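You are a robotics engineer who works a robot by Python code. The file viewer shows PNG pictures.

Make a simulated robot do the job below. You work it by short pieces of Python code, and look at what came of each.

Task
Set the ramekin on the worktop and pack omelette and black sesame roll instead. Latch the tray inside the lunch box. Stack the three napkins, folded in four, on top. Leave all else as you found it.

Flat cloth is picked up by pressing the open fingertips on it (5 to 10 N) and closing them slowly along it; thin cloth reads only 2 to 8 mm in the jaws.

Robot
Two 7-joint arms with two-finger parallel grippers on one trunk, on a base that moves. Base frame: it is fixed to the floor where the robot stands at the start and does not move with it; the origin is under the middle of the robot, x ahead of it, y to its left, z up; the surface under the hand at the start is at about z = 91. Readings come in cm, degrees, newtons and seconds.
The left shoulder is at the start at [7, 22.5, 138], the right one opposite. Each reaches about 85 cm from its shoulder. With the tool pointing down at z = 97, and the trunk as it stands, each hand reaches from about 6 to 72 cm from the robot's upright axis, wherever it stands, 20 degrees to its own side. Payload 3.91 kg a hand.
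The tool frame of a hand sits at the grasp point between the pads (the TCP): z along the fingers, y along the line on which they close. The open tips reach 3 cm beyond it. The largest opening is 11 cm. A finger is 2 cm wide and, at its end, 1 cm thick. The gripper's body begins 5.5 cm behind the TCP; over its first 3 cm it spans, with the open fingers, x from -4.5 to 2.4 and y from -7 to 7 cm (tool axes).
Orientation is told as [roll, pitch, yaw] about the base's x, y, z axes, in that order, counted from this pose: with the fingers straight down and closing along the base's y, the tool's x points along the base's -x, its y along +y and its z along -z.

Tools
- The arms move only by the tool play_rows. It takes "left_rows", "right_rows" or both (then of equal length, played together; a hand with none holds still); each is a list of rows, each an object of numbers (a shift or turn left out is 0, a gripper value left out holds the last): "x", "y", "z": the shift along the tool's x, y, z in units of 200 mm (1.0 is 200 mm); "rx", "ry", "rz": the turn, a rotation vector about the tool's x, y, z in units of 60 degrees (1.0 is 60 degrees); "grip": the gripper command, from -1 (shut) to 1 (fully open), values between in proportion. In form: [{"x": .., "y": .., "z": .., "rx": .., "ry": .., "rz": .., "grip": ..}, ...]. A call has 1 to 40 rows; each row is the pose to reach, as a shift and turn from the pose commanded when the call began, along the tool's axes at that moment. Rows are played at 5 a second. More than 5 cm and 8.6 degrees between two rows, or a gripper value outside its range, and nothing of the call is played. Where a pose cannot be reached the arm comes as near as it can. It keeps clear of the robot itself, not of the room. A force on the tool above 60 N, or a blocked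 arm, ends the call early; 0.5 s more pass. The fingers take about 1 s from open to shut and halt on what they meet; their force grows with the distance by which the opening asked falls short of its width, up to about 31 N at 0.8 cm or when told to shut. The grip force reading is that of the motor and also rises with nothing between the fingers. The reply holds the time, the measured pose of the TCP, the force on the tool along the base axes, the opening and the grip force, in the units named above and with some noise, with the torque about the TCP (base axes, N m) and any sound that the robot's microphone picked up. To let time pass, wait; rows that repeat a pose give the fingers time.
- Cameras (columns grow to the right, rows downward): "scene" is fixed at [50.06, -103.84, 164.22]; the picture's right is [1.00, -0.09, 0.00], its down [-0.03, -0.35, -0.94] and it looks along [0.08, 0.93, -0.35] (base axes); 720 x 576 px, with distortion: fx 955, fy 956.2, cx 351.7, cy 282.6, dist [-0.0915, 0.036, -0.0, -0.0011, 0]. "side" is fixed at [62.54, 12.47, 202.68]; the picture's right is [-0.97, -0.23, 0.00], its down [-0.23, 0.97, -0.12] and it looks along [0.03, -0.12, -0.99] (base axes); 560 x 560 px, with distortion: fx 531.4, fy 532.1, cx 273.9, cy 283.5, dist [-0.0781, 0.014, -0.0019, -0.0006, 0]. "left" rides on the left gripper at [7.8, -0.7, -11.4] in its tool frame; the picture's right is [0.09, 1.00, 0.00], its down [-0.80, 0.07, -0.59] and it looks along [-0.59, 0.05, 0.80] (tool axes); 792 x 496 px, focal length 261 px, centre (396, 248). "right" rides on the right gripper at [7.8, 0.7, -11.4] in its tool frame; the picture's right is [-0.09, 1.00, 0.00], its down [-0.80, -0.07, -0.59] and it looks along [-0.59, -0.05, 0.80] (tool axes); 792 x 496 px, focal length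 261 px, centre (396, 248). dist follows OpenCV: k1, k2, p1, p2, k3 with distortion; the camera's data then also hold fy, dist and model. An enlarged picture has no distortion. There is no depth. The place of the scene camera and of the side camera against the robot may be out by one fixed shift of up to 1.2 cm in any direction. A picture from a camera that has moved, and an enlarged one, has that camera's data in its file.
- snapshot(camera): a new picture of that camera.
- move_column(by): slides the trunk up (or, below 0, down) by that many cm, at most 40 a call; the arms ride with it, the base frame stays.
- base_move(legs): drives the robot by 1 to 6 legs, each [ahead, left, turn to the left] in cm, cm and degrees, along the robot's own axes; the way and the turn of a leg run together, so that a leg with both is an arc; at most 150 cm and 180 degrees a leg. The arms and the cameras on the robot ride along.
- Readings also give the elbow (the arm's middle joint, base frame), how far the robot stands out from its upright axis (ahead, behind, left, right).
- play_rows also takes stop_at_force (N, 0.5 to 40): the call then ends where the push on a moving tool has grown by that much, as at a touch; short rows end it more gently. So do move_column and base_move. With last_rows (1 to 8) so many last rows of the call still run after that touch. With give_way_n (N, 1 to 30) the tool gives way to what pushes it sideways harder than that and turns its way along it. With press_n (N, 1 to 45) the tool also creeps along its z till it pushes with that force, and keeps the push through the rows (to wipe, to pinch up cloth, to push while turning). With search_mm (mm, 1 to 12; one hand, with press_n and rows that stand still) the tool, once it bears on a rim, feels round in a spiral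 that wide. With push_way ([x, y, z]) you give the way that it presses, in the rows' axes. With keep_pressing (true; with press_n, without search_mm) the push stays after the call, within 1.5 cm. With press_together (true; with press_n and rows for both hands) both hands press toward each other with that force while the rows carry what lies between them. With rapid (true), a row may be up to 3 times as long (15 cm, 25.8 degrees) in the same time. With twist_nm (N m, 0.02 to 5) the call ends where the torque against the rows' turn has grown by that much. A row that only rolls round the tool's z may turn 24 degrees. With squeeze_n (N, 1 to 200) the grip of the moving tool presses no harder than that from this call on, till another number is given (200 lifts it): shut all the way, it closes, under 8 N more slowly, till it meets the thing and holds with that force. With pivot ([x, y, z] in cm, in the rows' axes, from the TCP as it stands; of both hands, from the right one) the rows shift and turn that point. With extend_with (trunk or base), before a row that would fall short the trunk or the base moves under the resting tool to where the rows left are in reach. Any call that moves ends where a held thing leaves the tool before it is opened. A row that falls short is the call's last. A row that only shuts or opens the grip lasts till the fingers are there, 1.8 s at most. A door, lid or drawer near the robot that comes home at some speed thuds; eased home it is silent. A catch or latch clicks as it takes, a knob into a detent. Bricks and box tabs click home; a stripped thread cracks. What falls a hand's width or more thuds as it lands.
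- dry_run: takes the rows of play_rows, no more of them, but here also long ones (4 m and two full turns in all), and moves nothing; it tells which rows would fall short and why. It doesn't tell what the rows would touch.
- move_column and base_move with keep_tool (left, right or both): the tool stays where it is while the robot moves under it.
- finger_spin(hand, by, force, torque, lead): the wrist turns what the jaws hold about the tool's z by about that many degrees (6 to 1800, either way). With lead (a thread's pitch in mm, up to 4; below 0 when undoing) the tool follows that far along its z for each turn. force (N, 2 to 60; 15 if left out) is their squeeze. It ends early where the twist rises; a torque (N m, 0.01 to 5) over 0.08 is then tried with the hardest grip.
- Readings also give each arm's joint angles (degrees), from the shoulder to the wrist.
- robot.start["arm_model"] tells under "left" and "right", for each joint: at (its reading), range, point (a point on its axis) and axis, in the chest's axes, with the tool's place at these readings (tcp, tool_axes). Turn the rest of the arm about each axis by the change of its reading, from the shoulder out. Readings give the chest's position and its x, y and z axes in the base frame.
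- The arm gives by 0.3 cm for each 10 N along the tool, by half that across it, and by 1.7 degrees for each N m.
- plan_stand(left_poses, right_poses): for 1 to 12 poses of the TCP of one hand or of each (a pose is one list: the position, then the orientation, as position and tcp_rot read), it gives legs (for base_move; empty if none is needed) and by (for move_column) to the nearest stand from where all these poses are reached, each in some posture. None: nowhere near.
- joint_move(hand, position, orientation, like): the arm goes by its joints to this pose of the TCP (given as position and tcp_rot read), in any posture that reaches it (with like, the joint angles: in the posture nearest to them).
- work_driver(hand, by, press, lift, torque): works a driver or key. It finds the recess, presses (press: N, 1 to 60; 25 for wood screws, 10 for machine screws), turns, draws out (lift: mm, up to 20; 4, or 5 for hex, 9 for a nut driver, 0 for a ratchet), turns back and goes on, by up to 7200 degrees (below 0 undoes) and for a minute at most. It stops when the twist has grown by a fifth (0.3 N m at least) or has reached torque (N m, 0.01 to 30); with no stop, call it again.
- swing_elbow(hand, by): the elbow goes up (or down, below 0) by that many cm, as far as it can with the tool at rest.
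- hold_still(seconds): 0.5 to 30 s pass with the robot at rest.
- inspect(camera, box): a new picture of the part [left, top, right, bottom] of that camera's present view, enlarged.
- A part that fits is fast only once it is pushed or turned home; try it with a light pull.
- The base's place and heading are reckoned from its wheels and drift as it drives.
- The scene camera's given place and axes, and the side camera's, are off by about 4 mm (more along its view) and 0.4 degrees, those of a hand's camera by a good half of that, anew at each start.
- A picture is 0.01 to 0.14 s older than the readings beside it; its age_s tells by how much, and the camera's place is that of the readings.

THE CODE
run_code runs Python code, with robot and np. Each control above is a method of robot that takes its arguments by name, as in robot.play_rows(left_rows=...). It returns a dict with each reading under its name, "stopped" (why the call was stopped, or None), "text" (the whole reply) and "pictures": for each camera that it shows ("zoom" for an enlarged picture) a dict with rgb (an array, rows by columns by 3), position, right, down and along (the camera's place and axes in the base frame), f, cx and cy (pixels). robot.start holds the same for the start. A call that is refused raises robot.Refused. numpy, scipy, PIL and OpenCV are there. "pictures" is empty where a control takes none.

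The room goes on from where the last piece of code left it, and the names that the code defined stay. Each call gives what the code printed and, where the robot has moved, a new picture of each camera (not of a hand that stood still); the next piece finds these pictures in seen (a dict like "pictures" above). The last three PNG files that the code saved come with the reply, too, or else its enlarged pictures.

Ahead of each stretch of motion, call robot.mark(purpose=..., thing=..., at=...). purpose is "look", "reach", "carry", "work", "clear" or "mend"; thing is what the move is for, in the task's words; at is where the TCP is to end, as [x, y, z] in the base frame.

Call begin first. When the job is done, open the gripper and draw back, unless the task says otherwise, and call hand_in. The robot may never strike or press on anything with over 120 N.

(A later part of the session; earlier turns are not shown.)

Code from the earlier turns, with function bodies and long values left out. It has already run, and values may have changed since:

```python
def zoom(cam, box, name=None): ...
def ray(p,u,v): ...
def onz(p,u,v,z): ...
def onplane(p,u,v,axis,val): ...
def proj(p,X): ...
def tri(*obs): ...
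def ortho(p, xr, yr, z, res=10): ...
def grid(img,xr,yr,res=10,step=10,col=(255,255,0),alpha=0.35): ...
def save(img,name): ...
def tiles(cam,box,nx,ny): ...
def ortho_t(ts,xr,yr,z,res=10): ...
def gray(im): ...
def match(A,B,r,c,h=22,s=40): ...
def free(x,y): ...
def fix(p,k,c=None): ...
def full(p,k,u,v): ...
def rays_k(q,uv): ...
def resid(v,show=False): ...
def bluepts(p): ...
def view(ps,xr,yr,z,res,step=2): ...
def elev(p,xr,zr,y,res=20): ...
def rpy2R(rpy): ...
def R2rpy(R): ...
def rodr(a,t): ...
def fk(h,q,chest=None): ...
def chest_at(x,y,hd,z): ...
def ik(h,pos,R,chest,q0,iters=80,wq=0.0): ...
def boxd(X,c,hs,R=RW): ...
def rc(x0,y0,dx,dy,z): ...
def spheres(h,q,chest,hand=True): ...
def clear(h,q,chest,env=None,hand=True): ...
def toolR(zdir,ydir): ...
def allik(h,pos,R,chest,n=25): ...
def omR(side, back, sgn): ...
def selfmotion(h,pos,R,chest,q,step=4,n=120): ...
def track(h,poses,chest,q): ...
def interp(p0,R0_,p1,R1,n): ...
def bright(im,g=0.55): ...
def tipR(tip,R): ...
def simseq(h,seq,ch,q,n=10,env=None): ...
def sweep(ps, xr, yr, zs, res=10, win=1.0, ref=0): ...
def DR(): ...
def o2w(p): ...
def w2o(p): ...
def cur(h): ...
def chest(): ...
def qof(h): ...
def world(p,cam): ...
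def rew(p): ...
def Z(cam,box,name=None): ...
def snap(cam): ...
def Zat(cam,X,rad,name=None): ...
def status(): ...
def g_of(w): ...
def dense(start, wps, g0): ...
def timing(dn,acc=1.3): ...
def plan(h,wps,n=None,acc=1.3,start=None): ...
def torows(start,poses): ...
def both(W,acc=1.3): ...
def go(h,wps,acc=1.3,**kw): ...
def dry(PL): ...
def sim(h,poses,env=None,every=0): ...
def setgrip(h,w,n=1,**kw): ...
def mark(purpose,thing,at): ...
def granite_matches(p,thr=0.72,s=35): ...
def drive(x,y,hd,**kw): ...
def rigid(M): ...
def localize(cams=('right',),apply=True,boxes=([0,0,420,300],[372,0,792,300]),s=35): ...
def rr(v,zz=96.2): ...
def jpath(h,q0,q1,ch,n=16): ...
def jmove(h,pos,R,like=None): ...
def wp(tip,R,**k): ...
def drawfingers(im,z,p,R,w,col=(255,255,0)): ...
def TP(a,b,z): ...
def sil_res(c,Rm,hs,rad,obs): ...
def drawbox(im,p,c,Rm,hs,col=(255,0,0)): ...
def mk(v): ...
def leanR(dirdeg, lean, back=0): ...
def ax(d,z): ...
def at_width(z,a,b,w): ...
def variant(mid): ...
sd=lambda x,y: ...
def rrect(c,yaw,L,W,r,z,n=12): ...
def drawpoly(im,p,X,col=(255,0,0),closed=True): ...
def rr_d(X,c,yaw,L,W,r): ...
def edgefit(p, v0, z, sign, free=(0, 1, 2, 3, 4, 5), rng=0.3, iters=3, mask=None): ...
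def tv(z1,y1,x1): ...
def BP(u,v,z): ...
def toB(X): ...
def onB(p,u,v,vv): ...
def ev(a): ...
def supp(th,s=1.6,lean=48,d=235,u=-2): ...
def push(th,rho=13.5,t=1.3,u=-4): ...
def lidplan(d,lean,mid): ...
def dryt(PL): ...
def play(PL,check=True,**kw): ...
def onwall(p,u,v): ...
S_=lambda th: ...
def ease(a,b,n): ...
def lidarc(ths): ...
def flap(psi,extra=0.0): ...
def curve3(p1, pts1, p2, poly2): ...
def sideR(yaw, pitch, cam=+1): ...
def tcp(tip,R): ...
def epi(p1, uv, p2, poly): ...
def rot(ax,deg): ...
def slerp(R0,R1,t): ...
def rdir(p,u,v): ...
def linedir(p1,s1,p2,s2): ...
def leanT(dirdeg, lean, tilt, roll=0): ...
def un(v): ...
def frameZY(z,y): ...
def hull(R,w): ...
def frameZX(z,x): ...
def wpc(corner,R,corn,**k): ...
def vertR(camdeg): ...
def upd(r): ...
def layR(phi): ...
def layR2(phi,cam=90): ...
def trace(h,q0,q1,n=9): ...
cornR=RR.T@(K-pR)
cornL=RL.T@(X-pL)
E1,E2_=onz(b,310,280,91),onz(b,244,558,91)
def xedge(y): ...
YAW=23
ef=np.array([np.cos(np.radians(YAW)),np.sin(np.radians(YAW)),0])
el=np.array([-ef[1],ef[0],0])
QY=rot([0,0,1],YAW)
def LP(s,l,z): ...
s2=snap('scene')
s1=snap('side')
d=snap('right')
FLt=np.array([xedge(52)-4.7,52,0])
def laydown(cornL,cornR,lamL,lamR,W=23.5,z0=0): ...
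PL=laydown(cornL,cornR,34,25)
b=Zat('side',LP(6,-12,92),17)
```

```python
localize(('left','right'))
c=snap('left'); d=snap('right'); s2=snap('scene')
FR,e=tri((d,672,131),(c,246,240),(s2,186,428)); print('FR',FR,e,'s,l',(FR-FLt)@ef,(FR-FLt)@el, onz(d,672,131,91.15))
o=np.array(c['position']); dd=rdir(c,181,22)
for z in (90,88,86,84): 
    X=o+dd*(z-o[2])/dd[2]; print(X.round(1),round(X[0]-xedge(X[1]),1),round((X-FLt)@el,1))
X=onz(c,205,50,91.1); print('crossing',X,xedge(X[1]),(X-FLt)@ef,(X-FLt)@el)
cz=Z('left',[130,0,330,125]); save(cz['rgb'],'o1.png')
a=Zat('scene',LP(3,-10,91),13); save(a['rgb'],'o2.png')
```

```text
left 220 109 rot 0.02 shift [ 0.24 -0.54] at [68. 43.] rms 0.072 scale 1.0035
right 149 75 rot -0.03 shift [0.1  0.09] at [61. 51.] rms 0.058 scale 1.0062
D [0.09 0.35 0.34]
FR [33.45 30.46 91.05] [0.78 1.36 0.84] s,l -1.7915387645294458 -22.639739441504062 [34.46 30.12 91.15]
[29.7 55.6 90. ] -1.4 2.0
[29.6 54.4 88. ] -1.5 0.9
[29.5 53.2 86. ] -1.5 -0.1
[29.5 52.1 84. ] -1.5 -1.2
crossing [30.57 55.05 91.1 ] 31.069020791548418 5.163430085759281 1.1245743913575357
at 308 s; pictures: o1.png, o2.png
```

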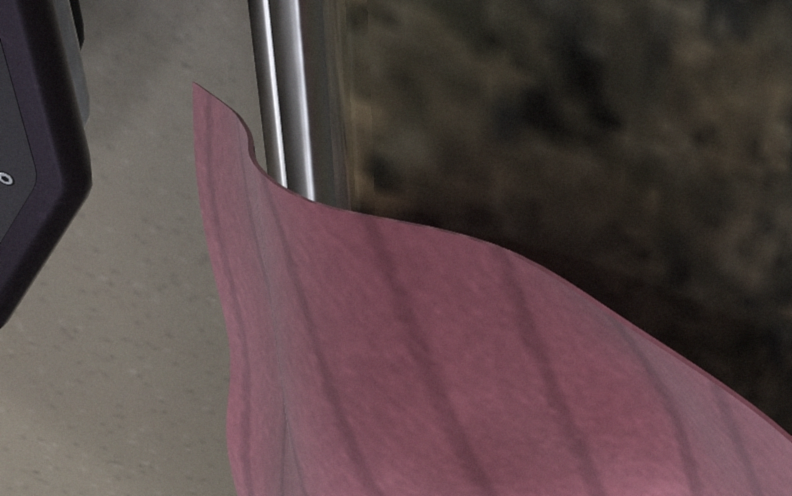

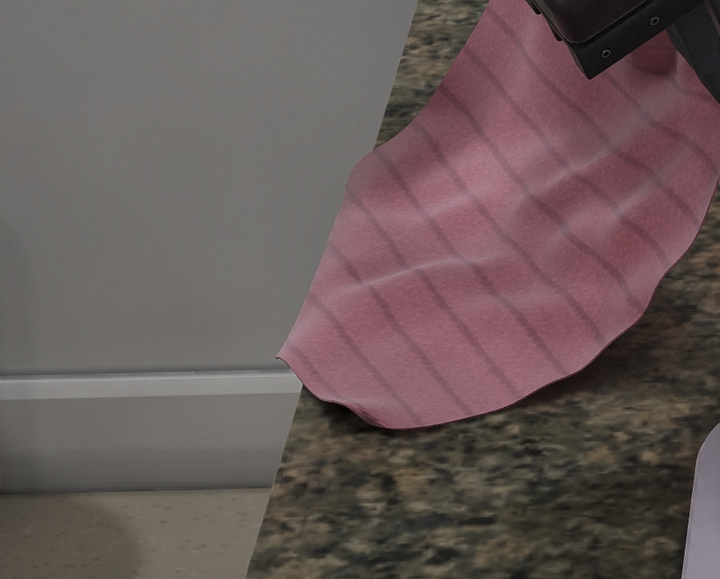

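```python
PL=both({'left':[wpc(LP(16,-0.2,103.3),QY@leanT(90,32,25),cornL,w=0,v=1.2)],'right':[wpc(LP(16,-23.7,103.3),QY@leanT(270,25,27),cornR,w=0,v=1.2)]},acc=0.6)
sim('right',PL['right'])
r=play(PL); status()
cz=Z('left',[100,0,380,280]); save(cz['rgb'],'o1.png')
a=Zat('scene',LP(3,-10,91),13); save(a['rgb'],'o2.png')
b=Zat('side',LP(3,-15,91),11); save(b['rgb'],'o3.png')
```

```text
sim right 5 rows; end q [  91.   -9. -120.   65.  -26.    8.   52.] maxerr 0.01 clear (10.4, 'box', 'body', 4)
left pos [ 40.71  57.82 103.94] rpy [ 29.  -29.  -81.9] w 0.18 ff 31.1 F [-1.2, 1.9, 1.2] q [83, 102, -111, 109, -26, 10, 24] elb [  1.  69. 138.]
right pos [ 49.87  36.43 103.8 ] rpy [-29.3 -22.2 125.3] w 0.18 ff 31.2 F [0.4, 1.3, 0.9] q [91, -9, -120, 65, -26, 8, 51] elb [ 31.  -1. 138.]
base [-4.52, 16.68, -3.0] chest z 138.02 t 309.9 stopped None
at 310 s; pictures: scene, right, left, side, o1.png, o2.png, o3.png
```

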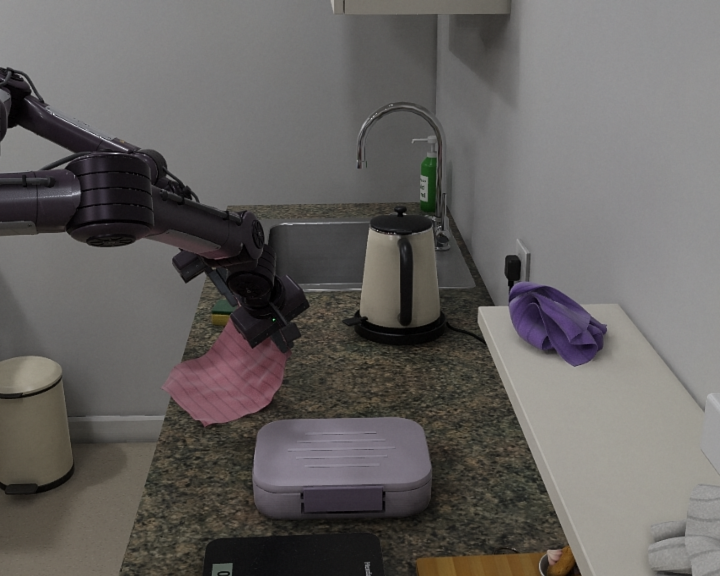

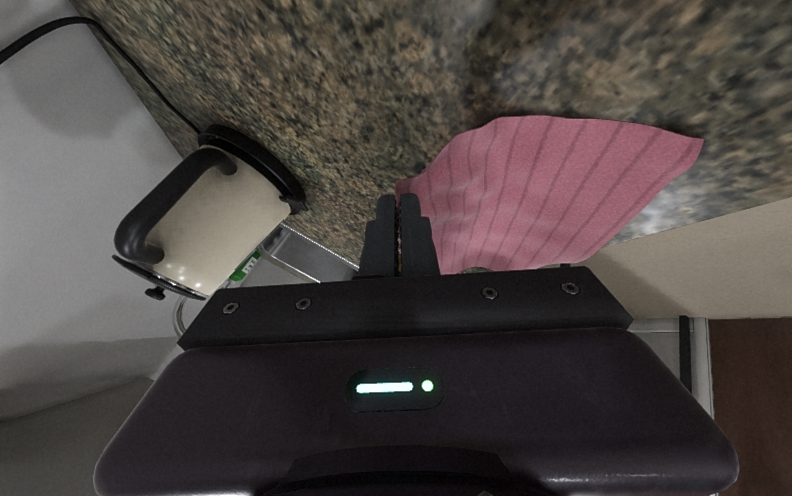

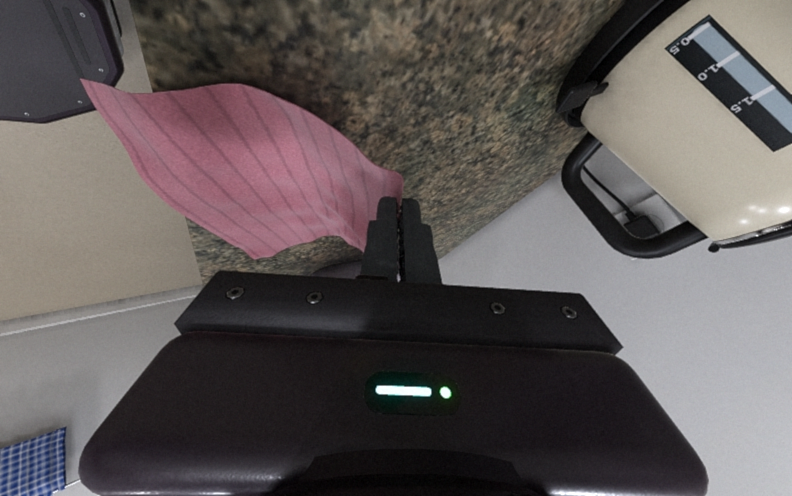

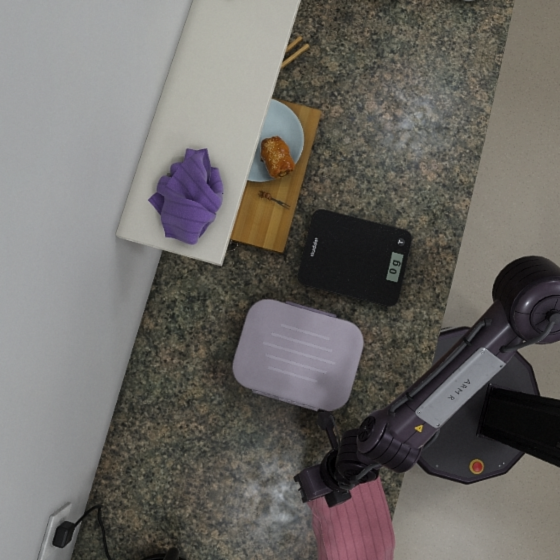

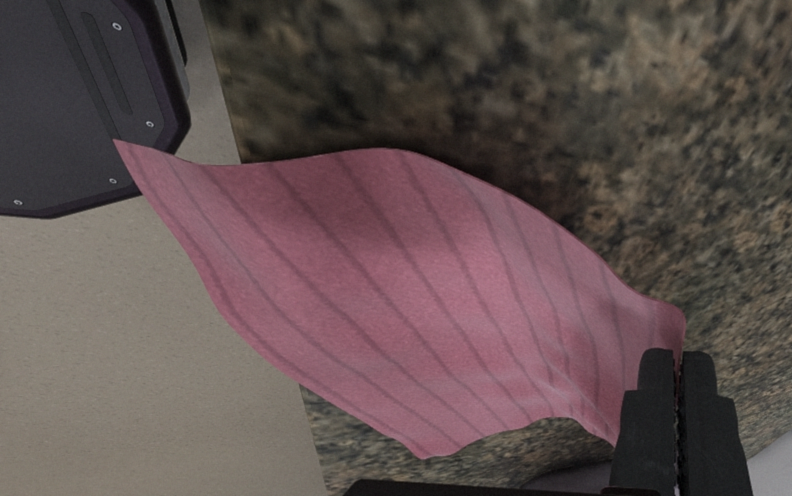

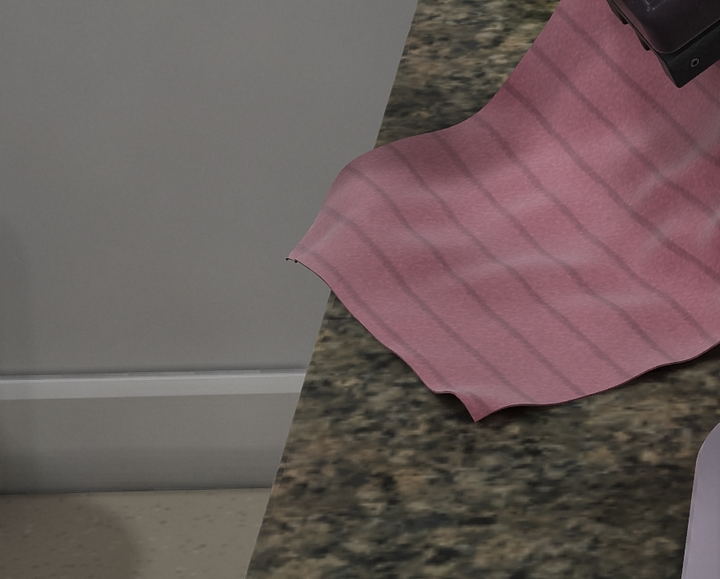

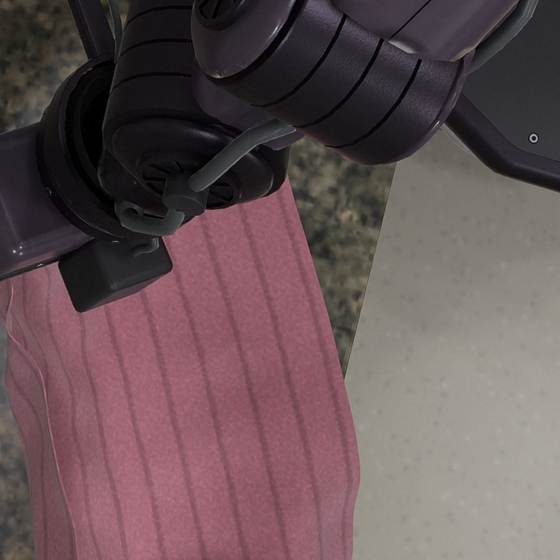

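```python
d=snap('right')
FL,e=tri((cz,113,139),(a,287,259)); print('FL',FL,e,'over',FL[0]-xedge(FL[1]),'s,l',(FL-FLt)@ef,(FL-FLt)@el)
FR,e=tri((d,704,139),(a,475,421)); print('FR',FR,e,'s,l',(FR-FLt)@ef,(FR-FLt)@el, onz(d,704,139,91.15),onz(a,475,421,91.15))
for uv in [(241,163),(300,157),(360,149),(300,383)]:
    X=onz(cz,*uv,91.15); print(X.round(2),round(X[0]-xedge(X[1]),2),round((X-FLt)@ef,2),round((X-FLt)@el,2))
for uv in [(290,178),(344,375)]:
    X=onz(b,*uv,91.15); print(X.round(2),round(X[0]-xedge(X[1]),2),round((X-FLt)@ef,2),round((X-FLt)@el,2))
print('edge by left cam',onz(cz,205,10,91),onz(cz,325,480,91))
```

```text
FL [27.67 52.62 87.5 ] [0.04 0.04] over -3.3066189145275544 s,l 1.5465449898377528 0.017074033670015778
FR [37.21 30.85 91.24] [0.15 0.15] s,l 1.8219446245625444 -23.749891591777278 [37.32 30.8  91.15] [37.07 31.22 91.15]
[31.27 55.1  91.15] 0.2 5.83 0.89
[32.83 55.59 91.15] 1.74 7.46 0.73
[34.53 56.19 91.15] 3.42 9.25 0.62
[30.82 42.63 91.15] 0.23 0.55 -10.41
[35.15 33.85 91.15] 4.89 1.1 -20.18
[30.68 42.34 91.15] 0.09 0.3 -10.63
edge by left cam [31.51 59.2  91.  ] [30.29 29.73 91.  ]
at 310 s; pictures: none, as the robot has not moved
```

```python
PL=both({'left':[wpc(LP(17.8,-0.2,103.2),QY@leanT(90,32,27),cornL,w=0,v=1.0)],'right':[wpc(LP(16.3,-23.7,102.8),QY@leanT(270,25,28),cornR,w=0,v=1.0)]},acc=0.6)
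r=play(PL)
cz=Z('left',[60,0,340,280]); save(cz['rgb'],'o1.png')
a=Zat('scene',LP(3,-10,91),13); save(a['rgb'],'o2.png')
```

```text
at 311 s; pictures: scene, right, left, side, o1.png, o2.png
```

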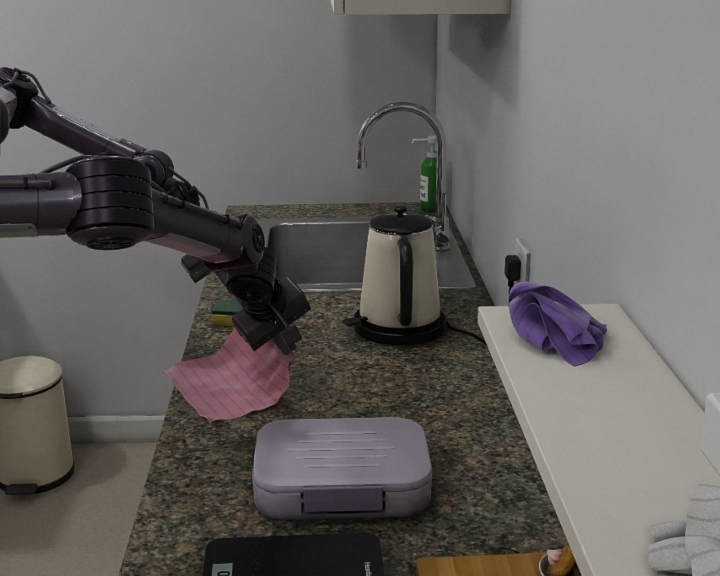

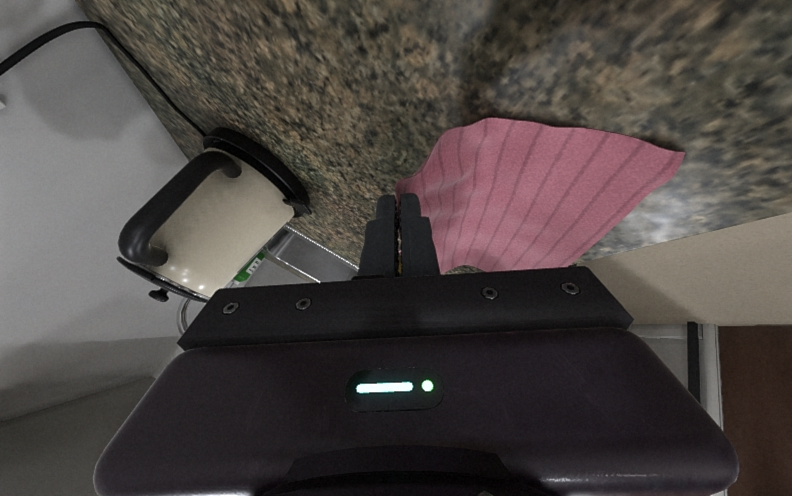

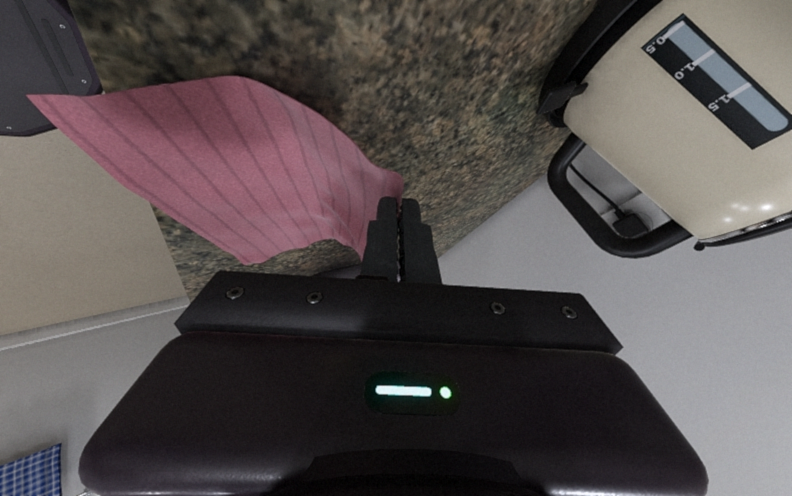

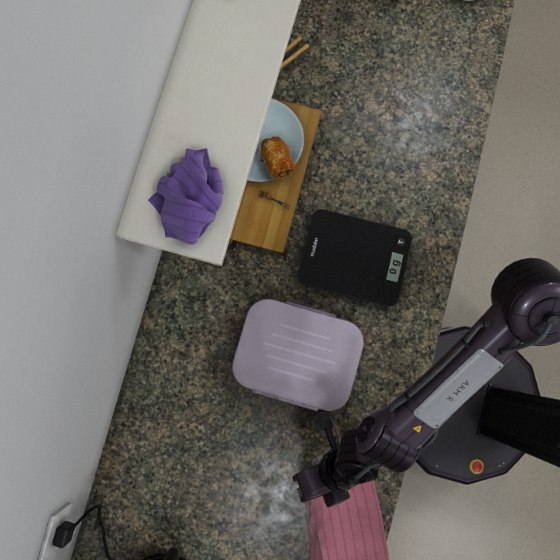

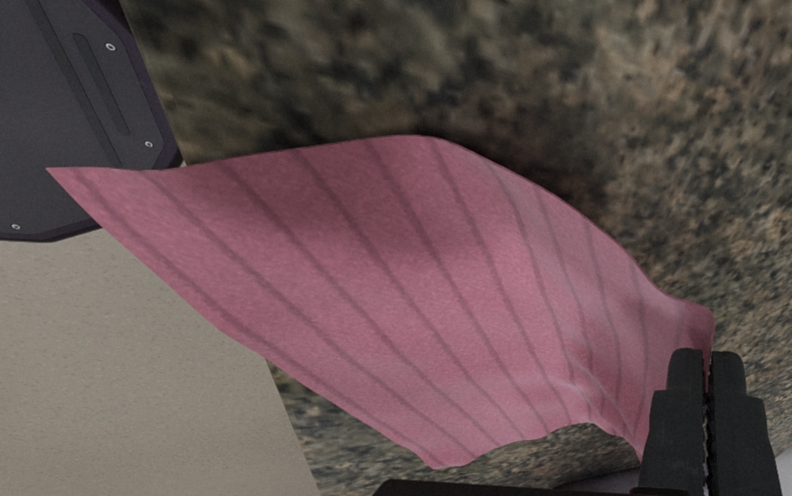

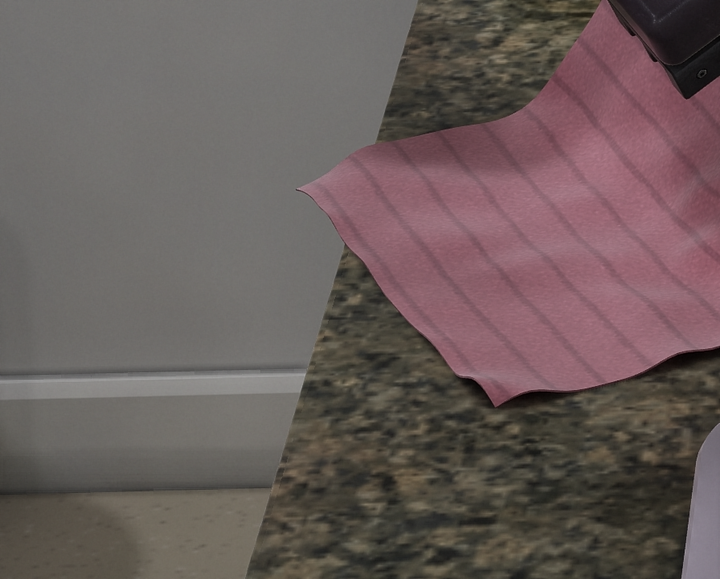

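```python
d=snap('right')
FL,e=tri((cz,46,168),(a,296,189)); print('FL',FL,e,'over',FL[0]-xedge(FL[1]),'s,l',(FL-FLt)@ef,(FL-FLt)@el)
FR,e=tri((d,685,153),(a,497,407)); print('FR',FR,e,'s,l',(FR-FLt)@ef,(FR-FLt)@el)
for uv in [(185,165),(300,146),(380,136),(266,358)]:
    X=onz(cz,*uv,91.15); print(X.round(2),round(X[0]-xedge(X[1]),2),round((X-FLt)@ef,2),round((X-FLt)@el,2))
cr=onz(cz,185,165,91.15); print('len',np.linalg.norm(FL-cr))
print(cornL,cornR)
```

```text
FL [28.05 54.39 89.91] [0.04 0.04] over -2.9938495876602396 s,l 2.587930931575695 1.4978897954549144
FR [37.92 31.92 91.25] [0.09 0.09] s,l 2.893585377997301 -23.042370499810552
[31.28 55.88 91.15] 0.18 6.15 1.61
[34.09 56.95 91.15] 2.95 9.15 1.49
[36.23 57.66 91.15] 5.06 11.39 1.31
[30.99 46.73 91.15] 0.23 2.3 -6.7
len 3.770829379674069
[0.52 0.08 0.59] [ 0.42 -0.05  0.5 ]
at 311 s; pictures: none, as the robot has not moved
```

```python
RLf=QY@leanT(90,28,55); RRf=QY@leanT(270,18,42)
print(hull(RLf,1.4),hull(RRf,1.4))
tLf=LP(3.85,0.05,92.4); tRf=LP(4.85,-22.3,92.7)
pL,RL=cur('left'); pR,RR=cur('right'); print((pL+3*RL[:,2]-FLt)@el,(pR+3*RR[:,2]-FLt)@el)
WL=[wp(LP(13,-0.8,100.5),QY@leanT(90,30,34),w=0,v=1.6,r=3),wp(LP(7.3,-0.1,96.6),QY@leanT(90,28,46),w=0,v=1.4,r=3),wp(tLf,RLf,w=0,v=1.0)]
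WR=[wp(LP(13,-22.6,100.5),QY@leanT(270,22,32),w=0,v=1.6,r=3),wp(LP(8.1,-22.4,96.8),QY@leanT(270,19,39),w=0,v=1.4,r=3),wp(tRf,RRf,w=0,v=1.0)]
PL=both({'left':WL,'right':WR},acc=0.7)
sim('left',PL['left']); sim('right',PL['right'])
print([round(float(np.linalg.norm((l[0]+3*l[1][:,2])-(q[0]+3*q[1][:,2]))),1) for l,q in zip(PL['left'],PL['right'])])
mark('work','pink napkin',tcp(tLf,RLf))
r=play(PL); status()
a=Zat('scene',LP(6,-10,91),13); save(a['rgb'],'o2.png'); cz=Z('left',[260,110,540,290]); save(cz['rgb'],'o1.png')
```

```text
{'tip': array([-0.9,  0.6, -1.7]), 'fing': array([-3.7,  0.9, -0.6]), 'body': array([-10.9,   2. ,  -2.1]), 'cam': array([-13.1,  11.6,   2.3])} {'tip': array([-0.6, -1.3, -1.4]), 'fing': array([-2.3, -3. ,  0.4]), 'body': array([-7.4, -8.5,  0.8]), 'cam': array([ -2.3, -16.4,   5.9])}
-1.9284956820923298 -22.286715396027983
sim left 16 rows; end q [  53.   83. -147.  110.   65.  -10.   -5.] maxerr 0.02 clear (10.0, 'top', 'body', 12)
sim right 16 rows; end q [  84.   -3. -133.   92.   -8.  -35.   47.] maxerr 0.02 clear (3.0, 'top', 'body', 15)
[20.6, 20.9, 21.3, 21.6, 21.8, 21.9, 22.0, 22.1, 22.2, 22.3, 22.3, 22.3, 22.3, 22.4, 22.4, 22.4]
left pos [27.25 53.91 93.97] rpy [ 58.3 -15.8 -90.9] w 0.18 ff 30.8 F [6.2, -2.7, 2.5] q [43, 84, -135, 110, 63, -8, -5] elb [  7.  69. 134.]
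right pos [37.84 31.88 94.79] rpy [-43.6 -13.5 125.4] w 0.18 ff 31.0 F [0.5, 2.6, 0.3] q [80, 0, -129, 92, -9, -36, 40] elb [ 31.  -6. 132.]
base [-4.52, 16.68, -3.0] chest z 138.06 t 314.7 stopped None
at 315 s; pictures: scene, right, left, side, o2.png, o1.png
```

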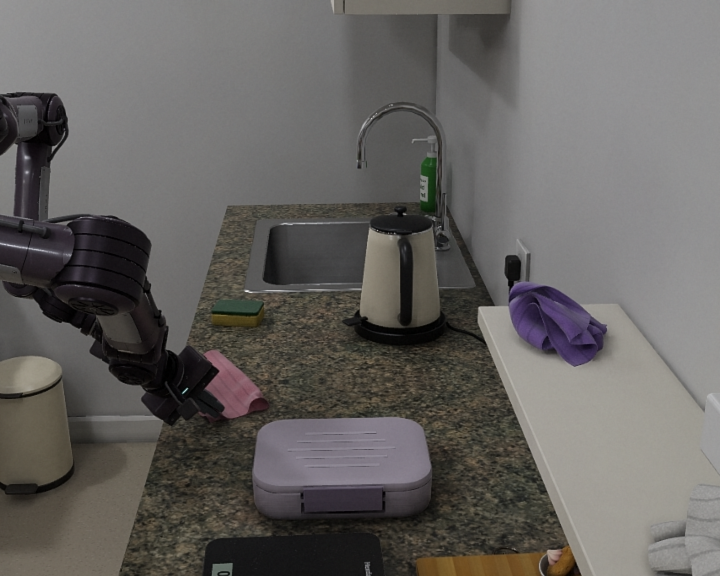

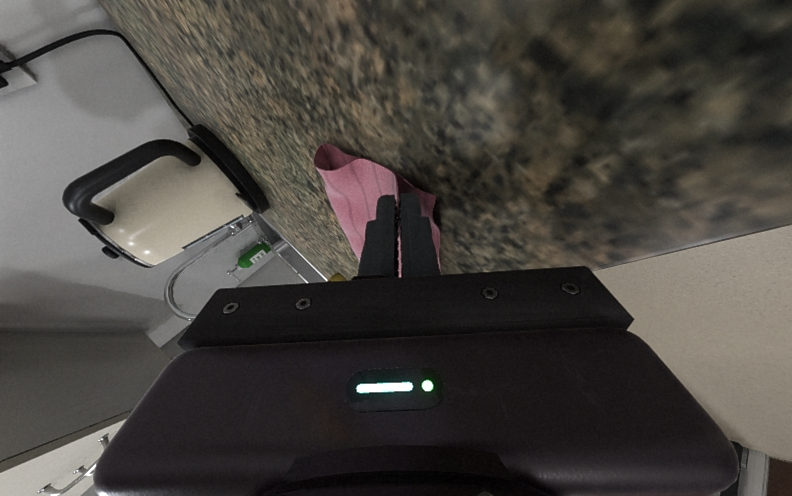

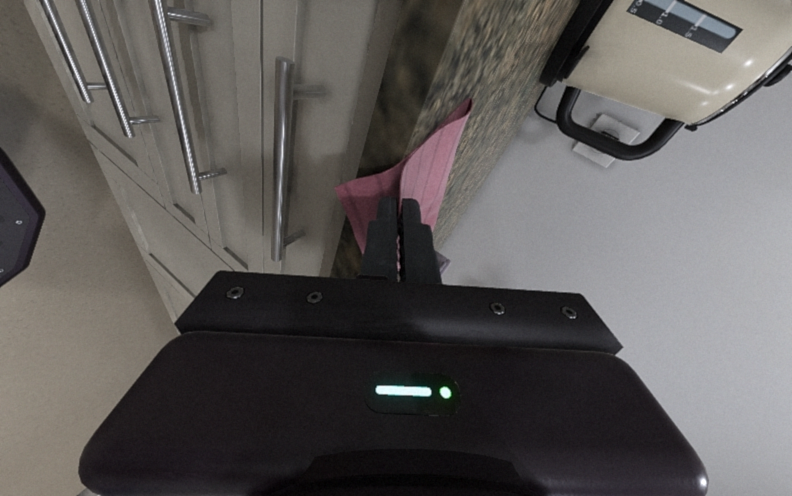

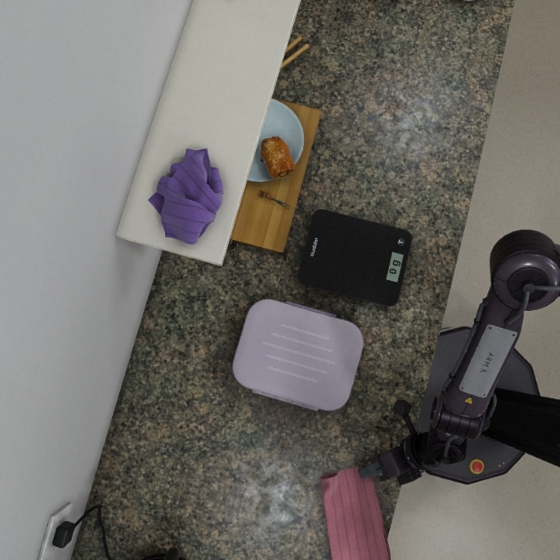

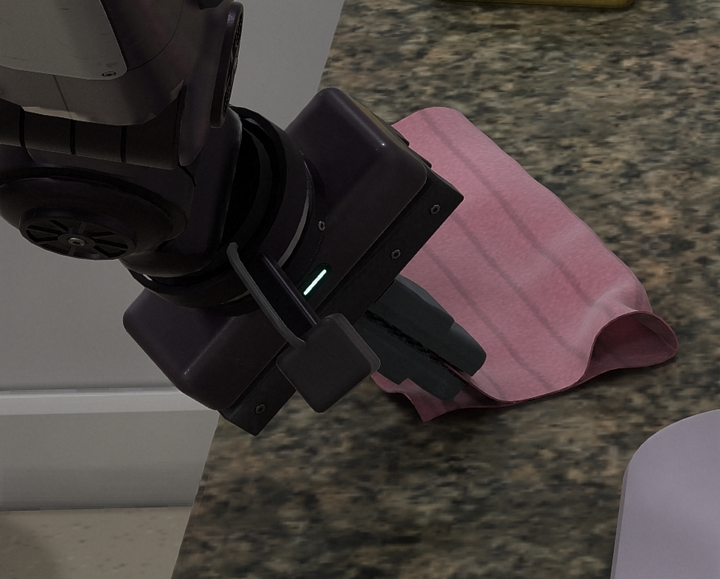

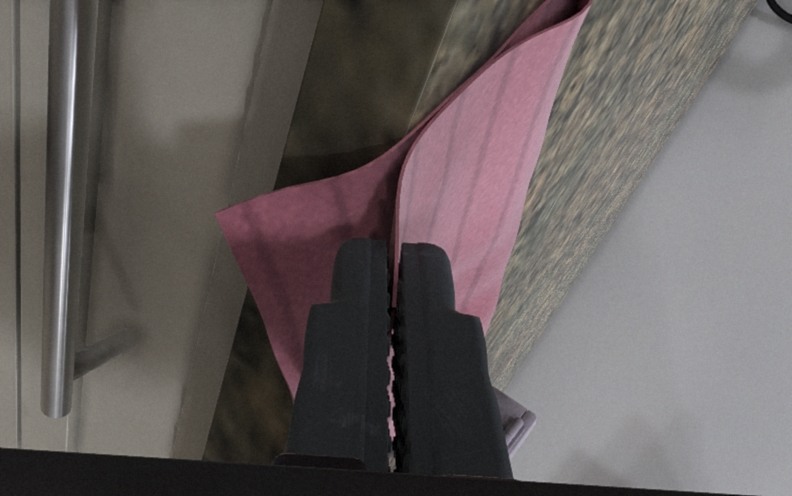

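```python
def sl(X): return np.array([(X-FLt)@ef,(X-FLt)@el,X[2]]).round(2)
print('FR',sl(onz(a,424,421,91.2)))
o=np.array(cz['position']); dd=rdir(cz,216,213)
for z in (90,89,88,87): 
    X=o+dd*(z-o[2])/dd[2]; print(X.round(1),round(X[0]-xedge(X[1]),1),sl(X))
c=snap('left'); print('fold L',sl(onz(c,471,100,91.5)),'fold R',sl(onz(a,678,350,91.5)),sl(onz(a,440,108,91.6)))
print('stripes lower', [sl(onz(cz,*uv,91.1)) for uv in [(400,135),(470,70)]])
r=upd(robot.hold_still(seconds=0.5)) if False else None
cz2=Z('left',[320,90,490,210]); save(cz2['rgb'],'o1.png')
```

```text
FR [  3.09 -22.64  91.2 ]
[26.4 55.1 90. ] -4.6 [ 1.37  2.78 90.  ]
[27.7 54.  89. ] -3.3 [ 2.14  1.21 89.  ]
[29.1 52.8 88. ] -1.9 [ 2.9  -0.35 88.  ]
[30.4 51.7 87. ] -0.6 [ 3.67 -1.92 87.  ]
fold L [13.25  2.09 91.5 ] fold R [ 13.35 -22.5   91.5 ] [12.92  2.59 91.6 ]
stripes lower [array([ 5.69,  2.13, 91.1 ]), array([ 8.37,  2.06, 91.1 ])]
at 315 s; pictures: o1.png
```

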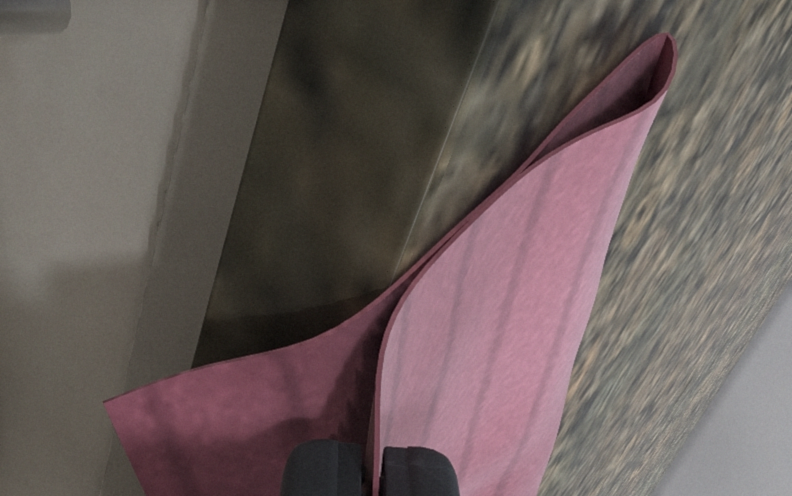

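```python
mark('clear','pink napkin',tcp(LP(-3,3,91),RLf))
tL2=tLf-0.5*ef
r=go('left',[wp(tL2,RLf,w=0,v=0.5)])
PL={'left':[(tcp(tL2+[0,0,0.1],RLf),RLf,g_of(1.4))]*3,'right':[(tcp(tRf+[0,0,0.1],RRf),RRf,g_of(1.4))]*3}
r=play(PL)
RLc=sideR(-25,8,+1)
tpre=LP(2,1.5,90)-4.0*np.array([np.cos(np.radians(-25)),np.sin(np.radians(-25)),0])
WL=[wp(tL2-3.5*RLf[:,2]+[0,0,-0.3],RLf,w=1.6,v=1.0,r=1.2),wp(tpre,RLc,w=4,v=1.2)]
WR=[wp(tRf-4*RRf[:,2]+[0,0,0.2],RRf,w=1.4,v=1.2,r=1.5),wp([39,20,106],leanT(275,45,25),w=3,v=2.8,r=5),wp([47,3,114],leanR(265,80),w=5,v=2.8)]
PL=both({'left':WL,'right':WR})
sim('left',PL['left']); sim('right',PL['right'])
r=play(PL); status()
a=Zat('scene',LP(3,-3,91),8); save(a['rgb'],'o2.png'); cz=Zat('left',LP(3,0,90),5); save(cz['rgb'],'o1.png')
```

```text
sim left 18 rows; end q [-21.  62. -73.  69.  84.  30. -10.] maxerr 0.01 clear (11.0, 'top', 'body', 0)
sim right 18 rows; end q [  85.   60. -117.   90.   10.   56.   70.] maxerr 0.02 clear (3.8, 'top', 'body', 0)
left pos [21.28 57.07 90.47] rpy [  81.7   -0.4 -115.3] w 3.98 ff 0.1 F [0.7, 2.5, 1.7] q [-21, 62, -72, 68, 84, 30, -9] elb [ -0.  65. 123.]
right pos [ 46.83   0.12 114.63] rpy [ -0.9 -79.7  85.7] w 4.89 ff 0.1 F [2.2, 2.1, 1.0] q [83, 61, -114, 90, 6, 55, 68] elb [ 16. -32. 135.]
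base [-4.52, 16.68, -3.0] chest z 138.12 t 321.2 stopped None
at 321 s; pictures: scene, right, left, side, o2.png, o1.png
```

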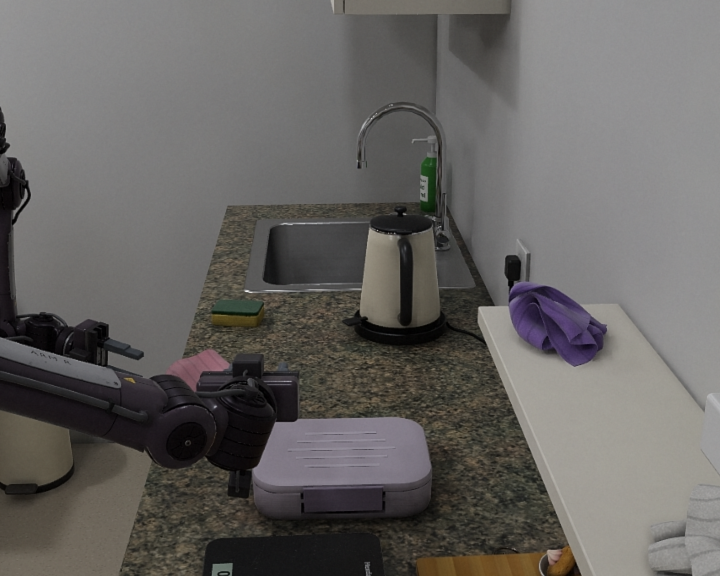

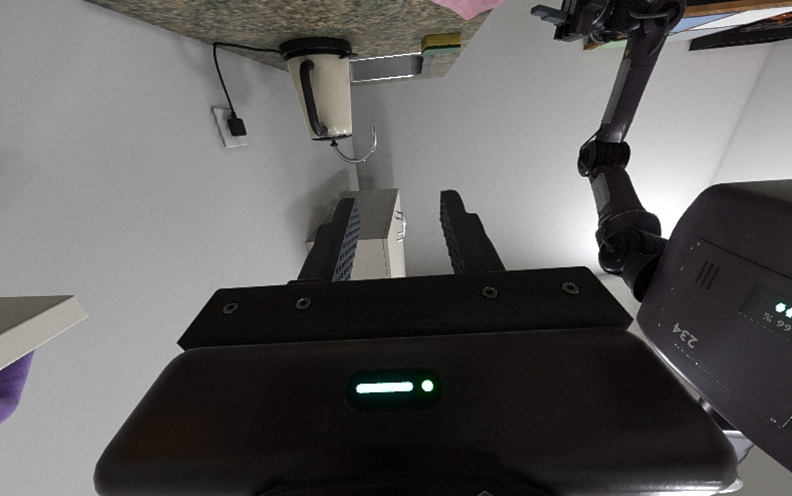

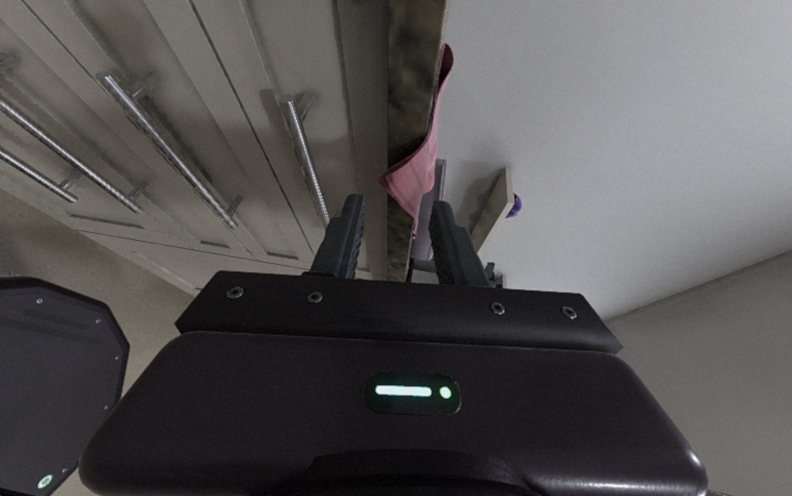

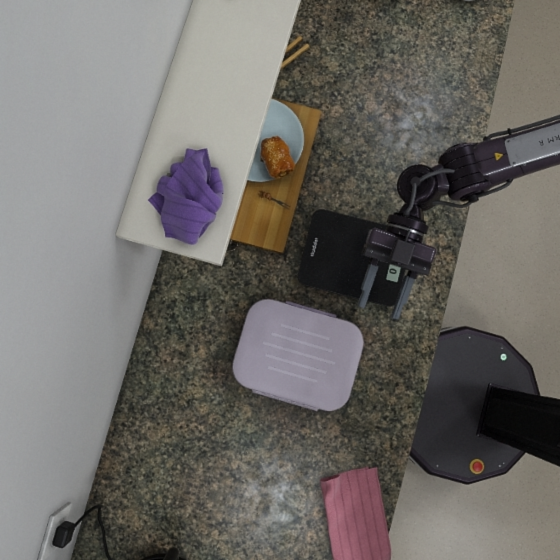

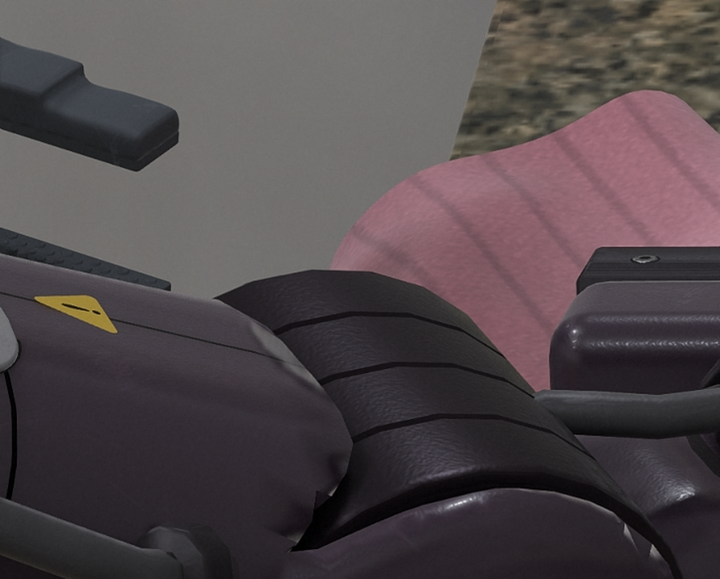

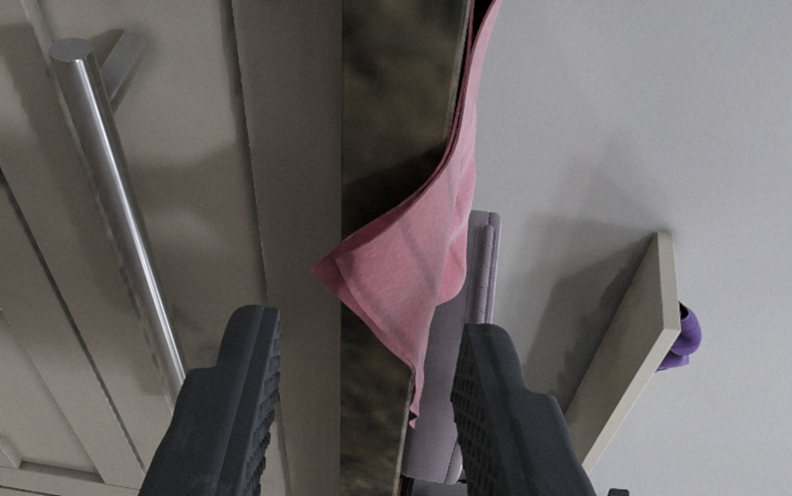

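```python
o=np.array(cz['position'])
for nm,uv in (('low',(313,269)),('top',(334,259))):
    dd=rdir(cz,*uv)
    for out in (1.5,2,2.5,3,3.5):
        t=(xedge(54)-out-o[0])/dd[0]; X=o+t*dd; print(nm,out,X.round(1),sl(X))
dd=rdir(a,332,265); oa=np.array(a['position']); X=oa+dd*(54-oa[1])/dd[1]; print('silh',X,X[0]-xedge(54))
def onface(p,u,v,off=0):
    o=np.array(p['position']); dd=rdir(p,u,v); t=(xedge(54)+off-o[0])/dd[0]; return o+t*dd
print('slab bottom',onface(cz,342,120),'top',onface(cz,462,60),'crossing',onface(cz,445,160))
for off in (-1,0,1): print('handle end',onface(cz,70,50,off))
```

```text
low 1.5 [29.5 52.3 87.4] [ 3.11 -1.05 87.41]
low 2 [29.  52.8 87.5] [ 2.87 -0.35 87.53]
low 2.5 [28.5 53.3 87.7] [ 2.62  0.35 87.66]
low 3 [28.  53.9 87.8] [ 2.38  1.05 87.79]
low 3.5 [27.5 54.4 87.9] [ 2.13  1.76 87.91]
top 1.5 [29.5 52.8 88.1] [ 3.34 -0.52 88.09]
top 2 [29.  53.4 88.2] [ 3.09  0.16 88.2 ]
top 2.5 [28.5 53.9 88.3] [ 2.83  0.85 88.3 ]
top 3 [28.  54.4 88.4] [ 2.58  1.53 88.4 ]
top 3.5 [27.5 54.9 88.5] [ 2.33  2.22 88.51]
silh [28.56 54.   89.79] -2.4690985870282844
slab bottom [31.03 56.56 88.09] top [31.03 58.63 91.07] crossing [31.03 55.73 91.02]
handle end [30.03 58.26 81.37]
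handle end [31.03 57.58 80.74]
handle end [32.03 56.9  80.11]
at 321 s; pictures: none, as the robot has not moved
```

```python
hz=np.array([np.cos(np.radians(-25)),np.sin(np.radians(-25)),0])
lowtip=np.array([28.25,53.65,87.0])+2.8*hz
W0=5.2
t0=lowtip+W0/2*RLc[:,1]; print(t0,RLc[:,1].round(2))
WL=[wp(t0-3.5*hz,RLc,w=W0,v=1.3,r=0.7),wp(t0,RLc,w=W0,v=1.0,r=0),wp(t0+[-0.8,0,0.75],RLc,w=W0,v=0.6,r=0.4),wp(t0+[-1.7,0,2.3],RLc,w=W0,v=0.7)]
PL={'left':plan('left',WL,acc=0.6)}; sim('left',PL['left'])
mark('reach','pink napkin',PL['left'][-1][0])
r=play(PL); status()
cz=Zat('left',LP(3,0,90.5),4.5); save(cz['rgb'],'o1.png'); a=Zat('scene',LP(3,-1,91),6); save(a['rgb'],'o2.png')
```

```text
[31.12 52.31 89.57] [ 0.13 -0.06  0.99]
sim left 13 rows; end q [-15.  68. -74.  82.  74.  25. -19.] maxerr 0.02 clear (7.2, 'top', 'body', 7)
left pos [26.73 53.56 92.34] rpy [  82.2    0.5 -115.3] w 5.07 ff 0.1 F [0.9, 2.4, -0.4] q [-21, 67, -65, 82, 71, 28, -21] elb [  1.  66. 125.]
right pos [ 46.77   0.15 114.61] rpy [ -0.9 -79.7  85.7] w 4.89 ff 0.2 F [1.5, 1.5, 1.7] q [83, 61, -114, 91, 6, 55, 68] elb [ 16. -32. 135.]
base [-4.52, 16.68, -3.0] chest z 138.04 t 324.2 stopped None
at 324 s; pictures: scene, left, side, o1.png, o2.png
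```

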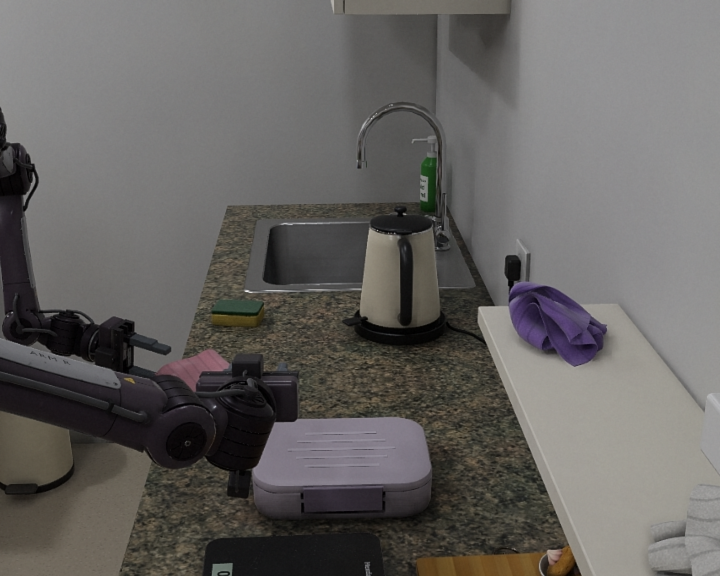

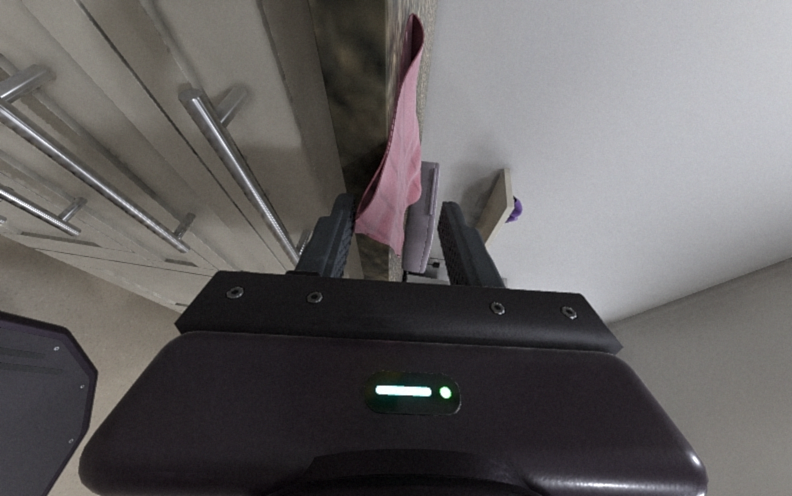

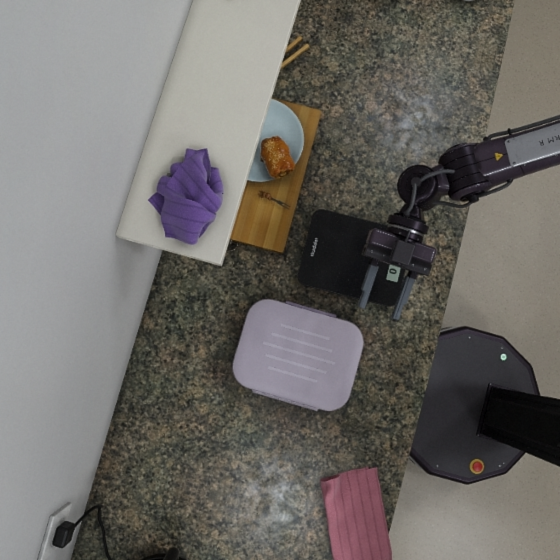

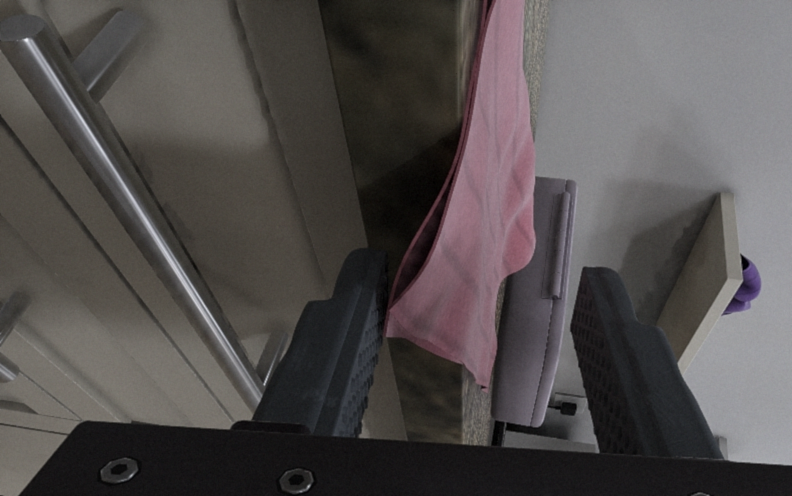

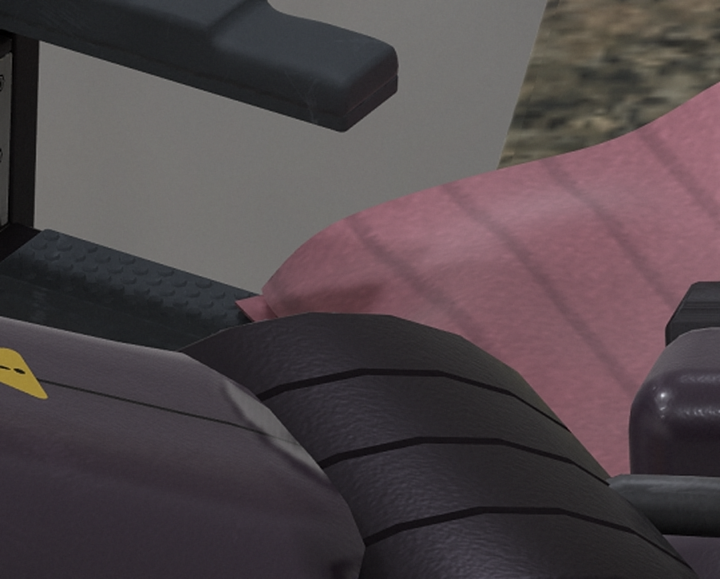

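```python
t1=t0+[-2.3,0,2.0]
r=go('left',[wp(t1,RLc,w=3.0,v=0.3)])
r=setgrip('left',0,n=1); status()
cz=Zat('left',LP(3,0,91.5),5); save(cz['rgb'],'o1.png'); a=Zat('scene',LP(3,-1,92),6); save(a['rgb'],'o2.png')
```

```text
left pos [26.07 53.59 91.92] rpy [  82.1    0.  -114.8] w 0.22 ff 31.0 F [2.1, 1.9, 2.1] q [-22, 66, -65, 82, 72, 28, -20] elb [  0.  66. 125.]
right pos [ 46.77   0.15 114.6 ] rpy [ -0.9 -79.7  85.7] w 4.89 ff 0.0 F [1.5, 1.4, 1.7] q [83, 61, -114, 91, 6, 55, 68] elb [ 16. -32. 135.]
base [-4.52, 16.68, -3.0] chest z 138.04 t 326.1 stopped None
at 326 s; pictures: scene, left, side, o1.png, o2.png
```

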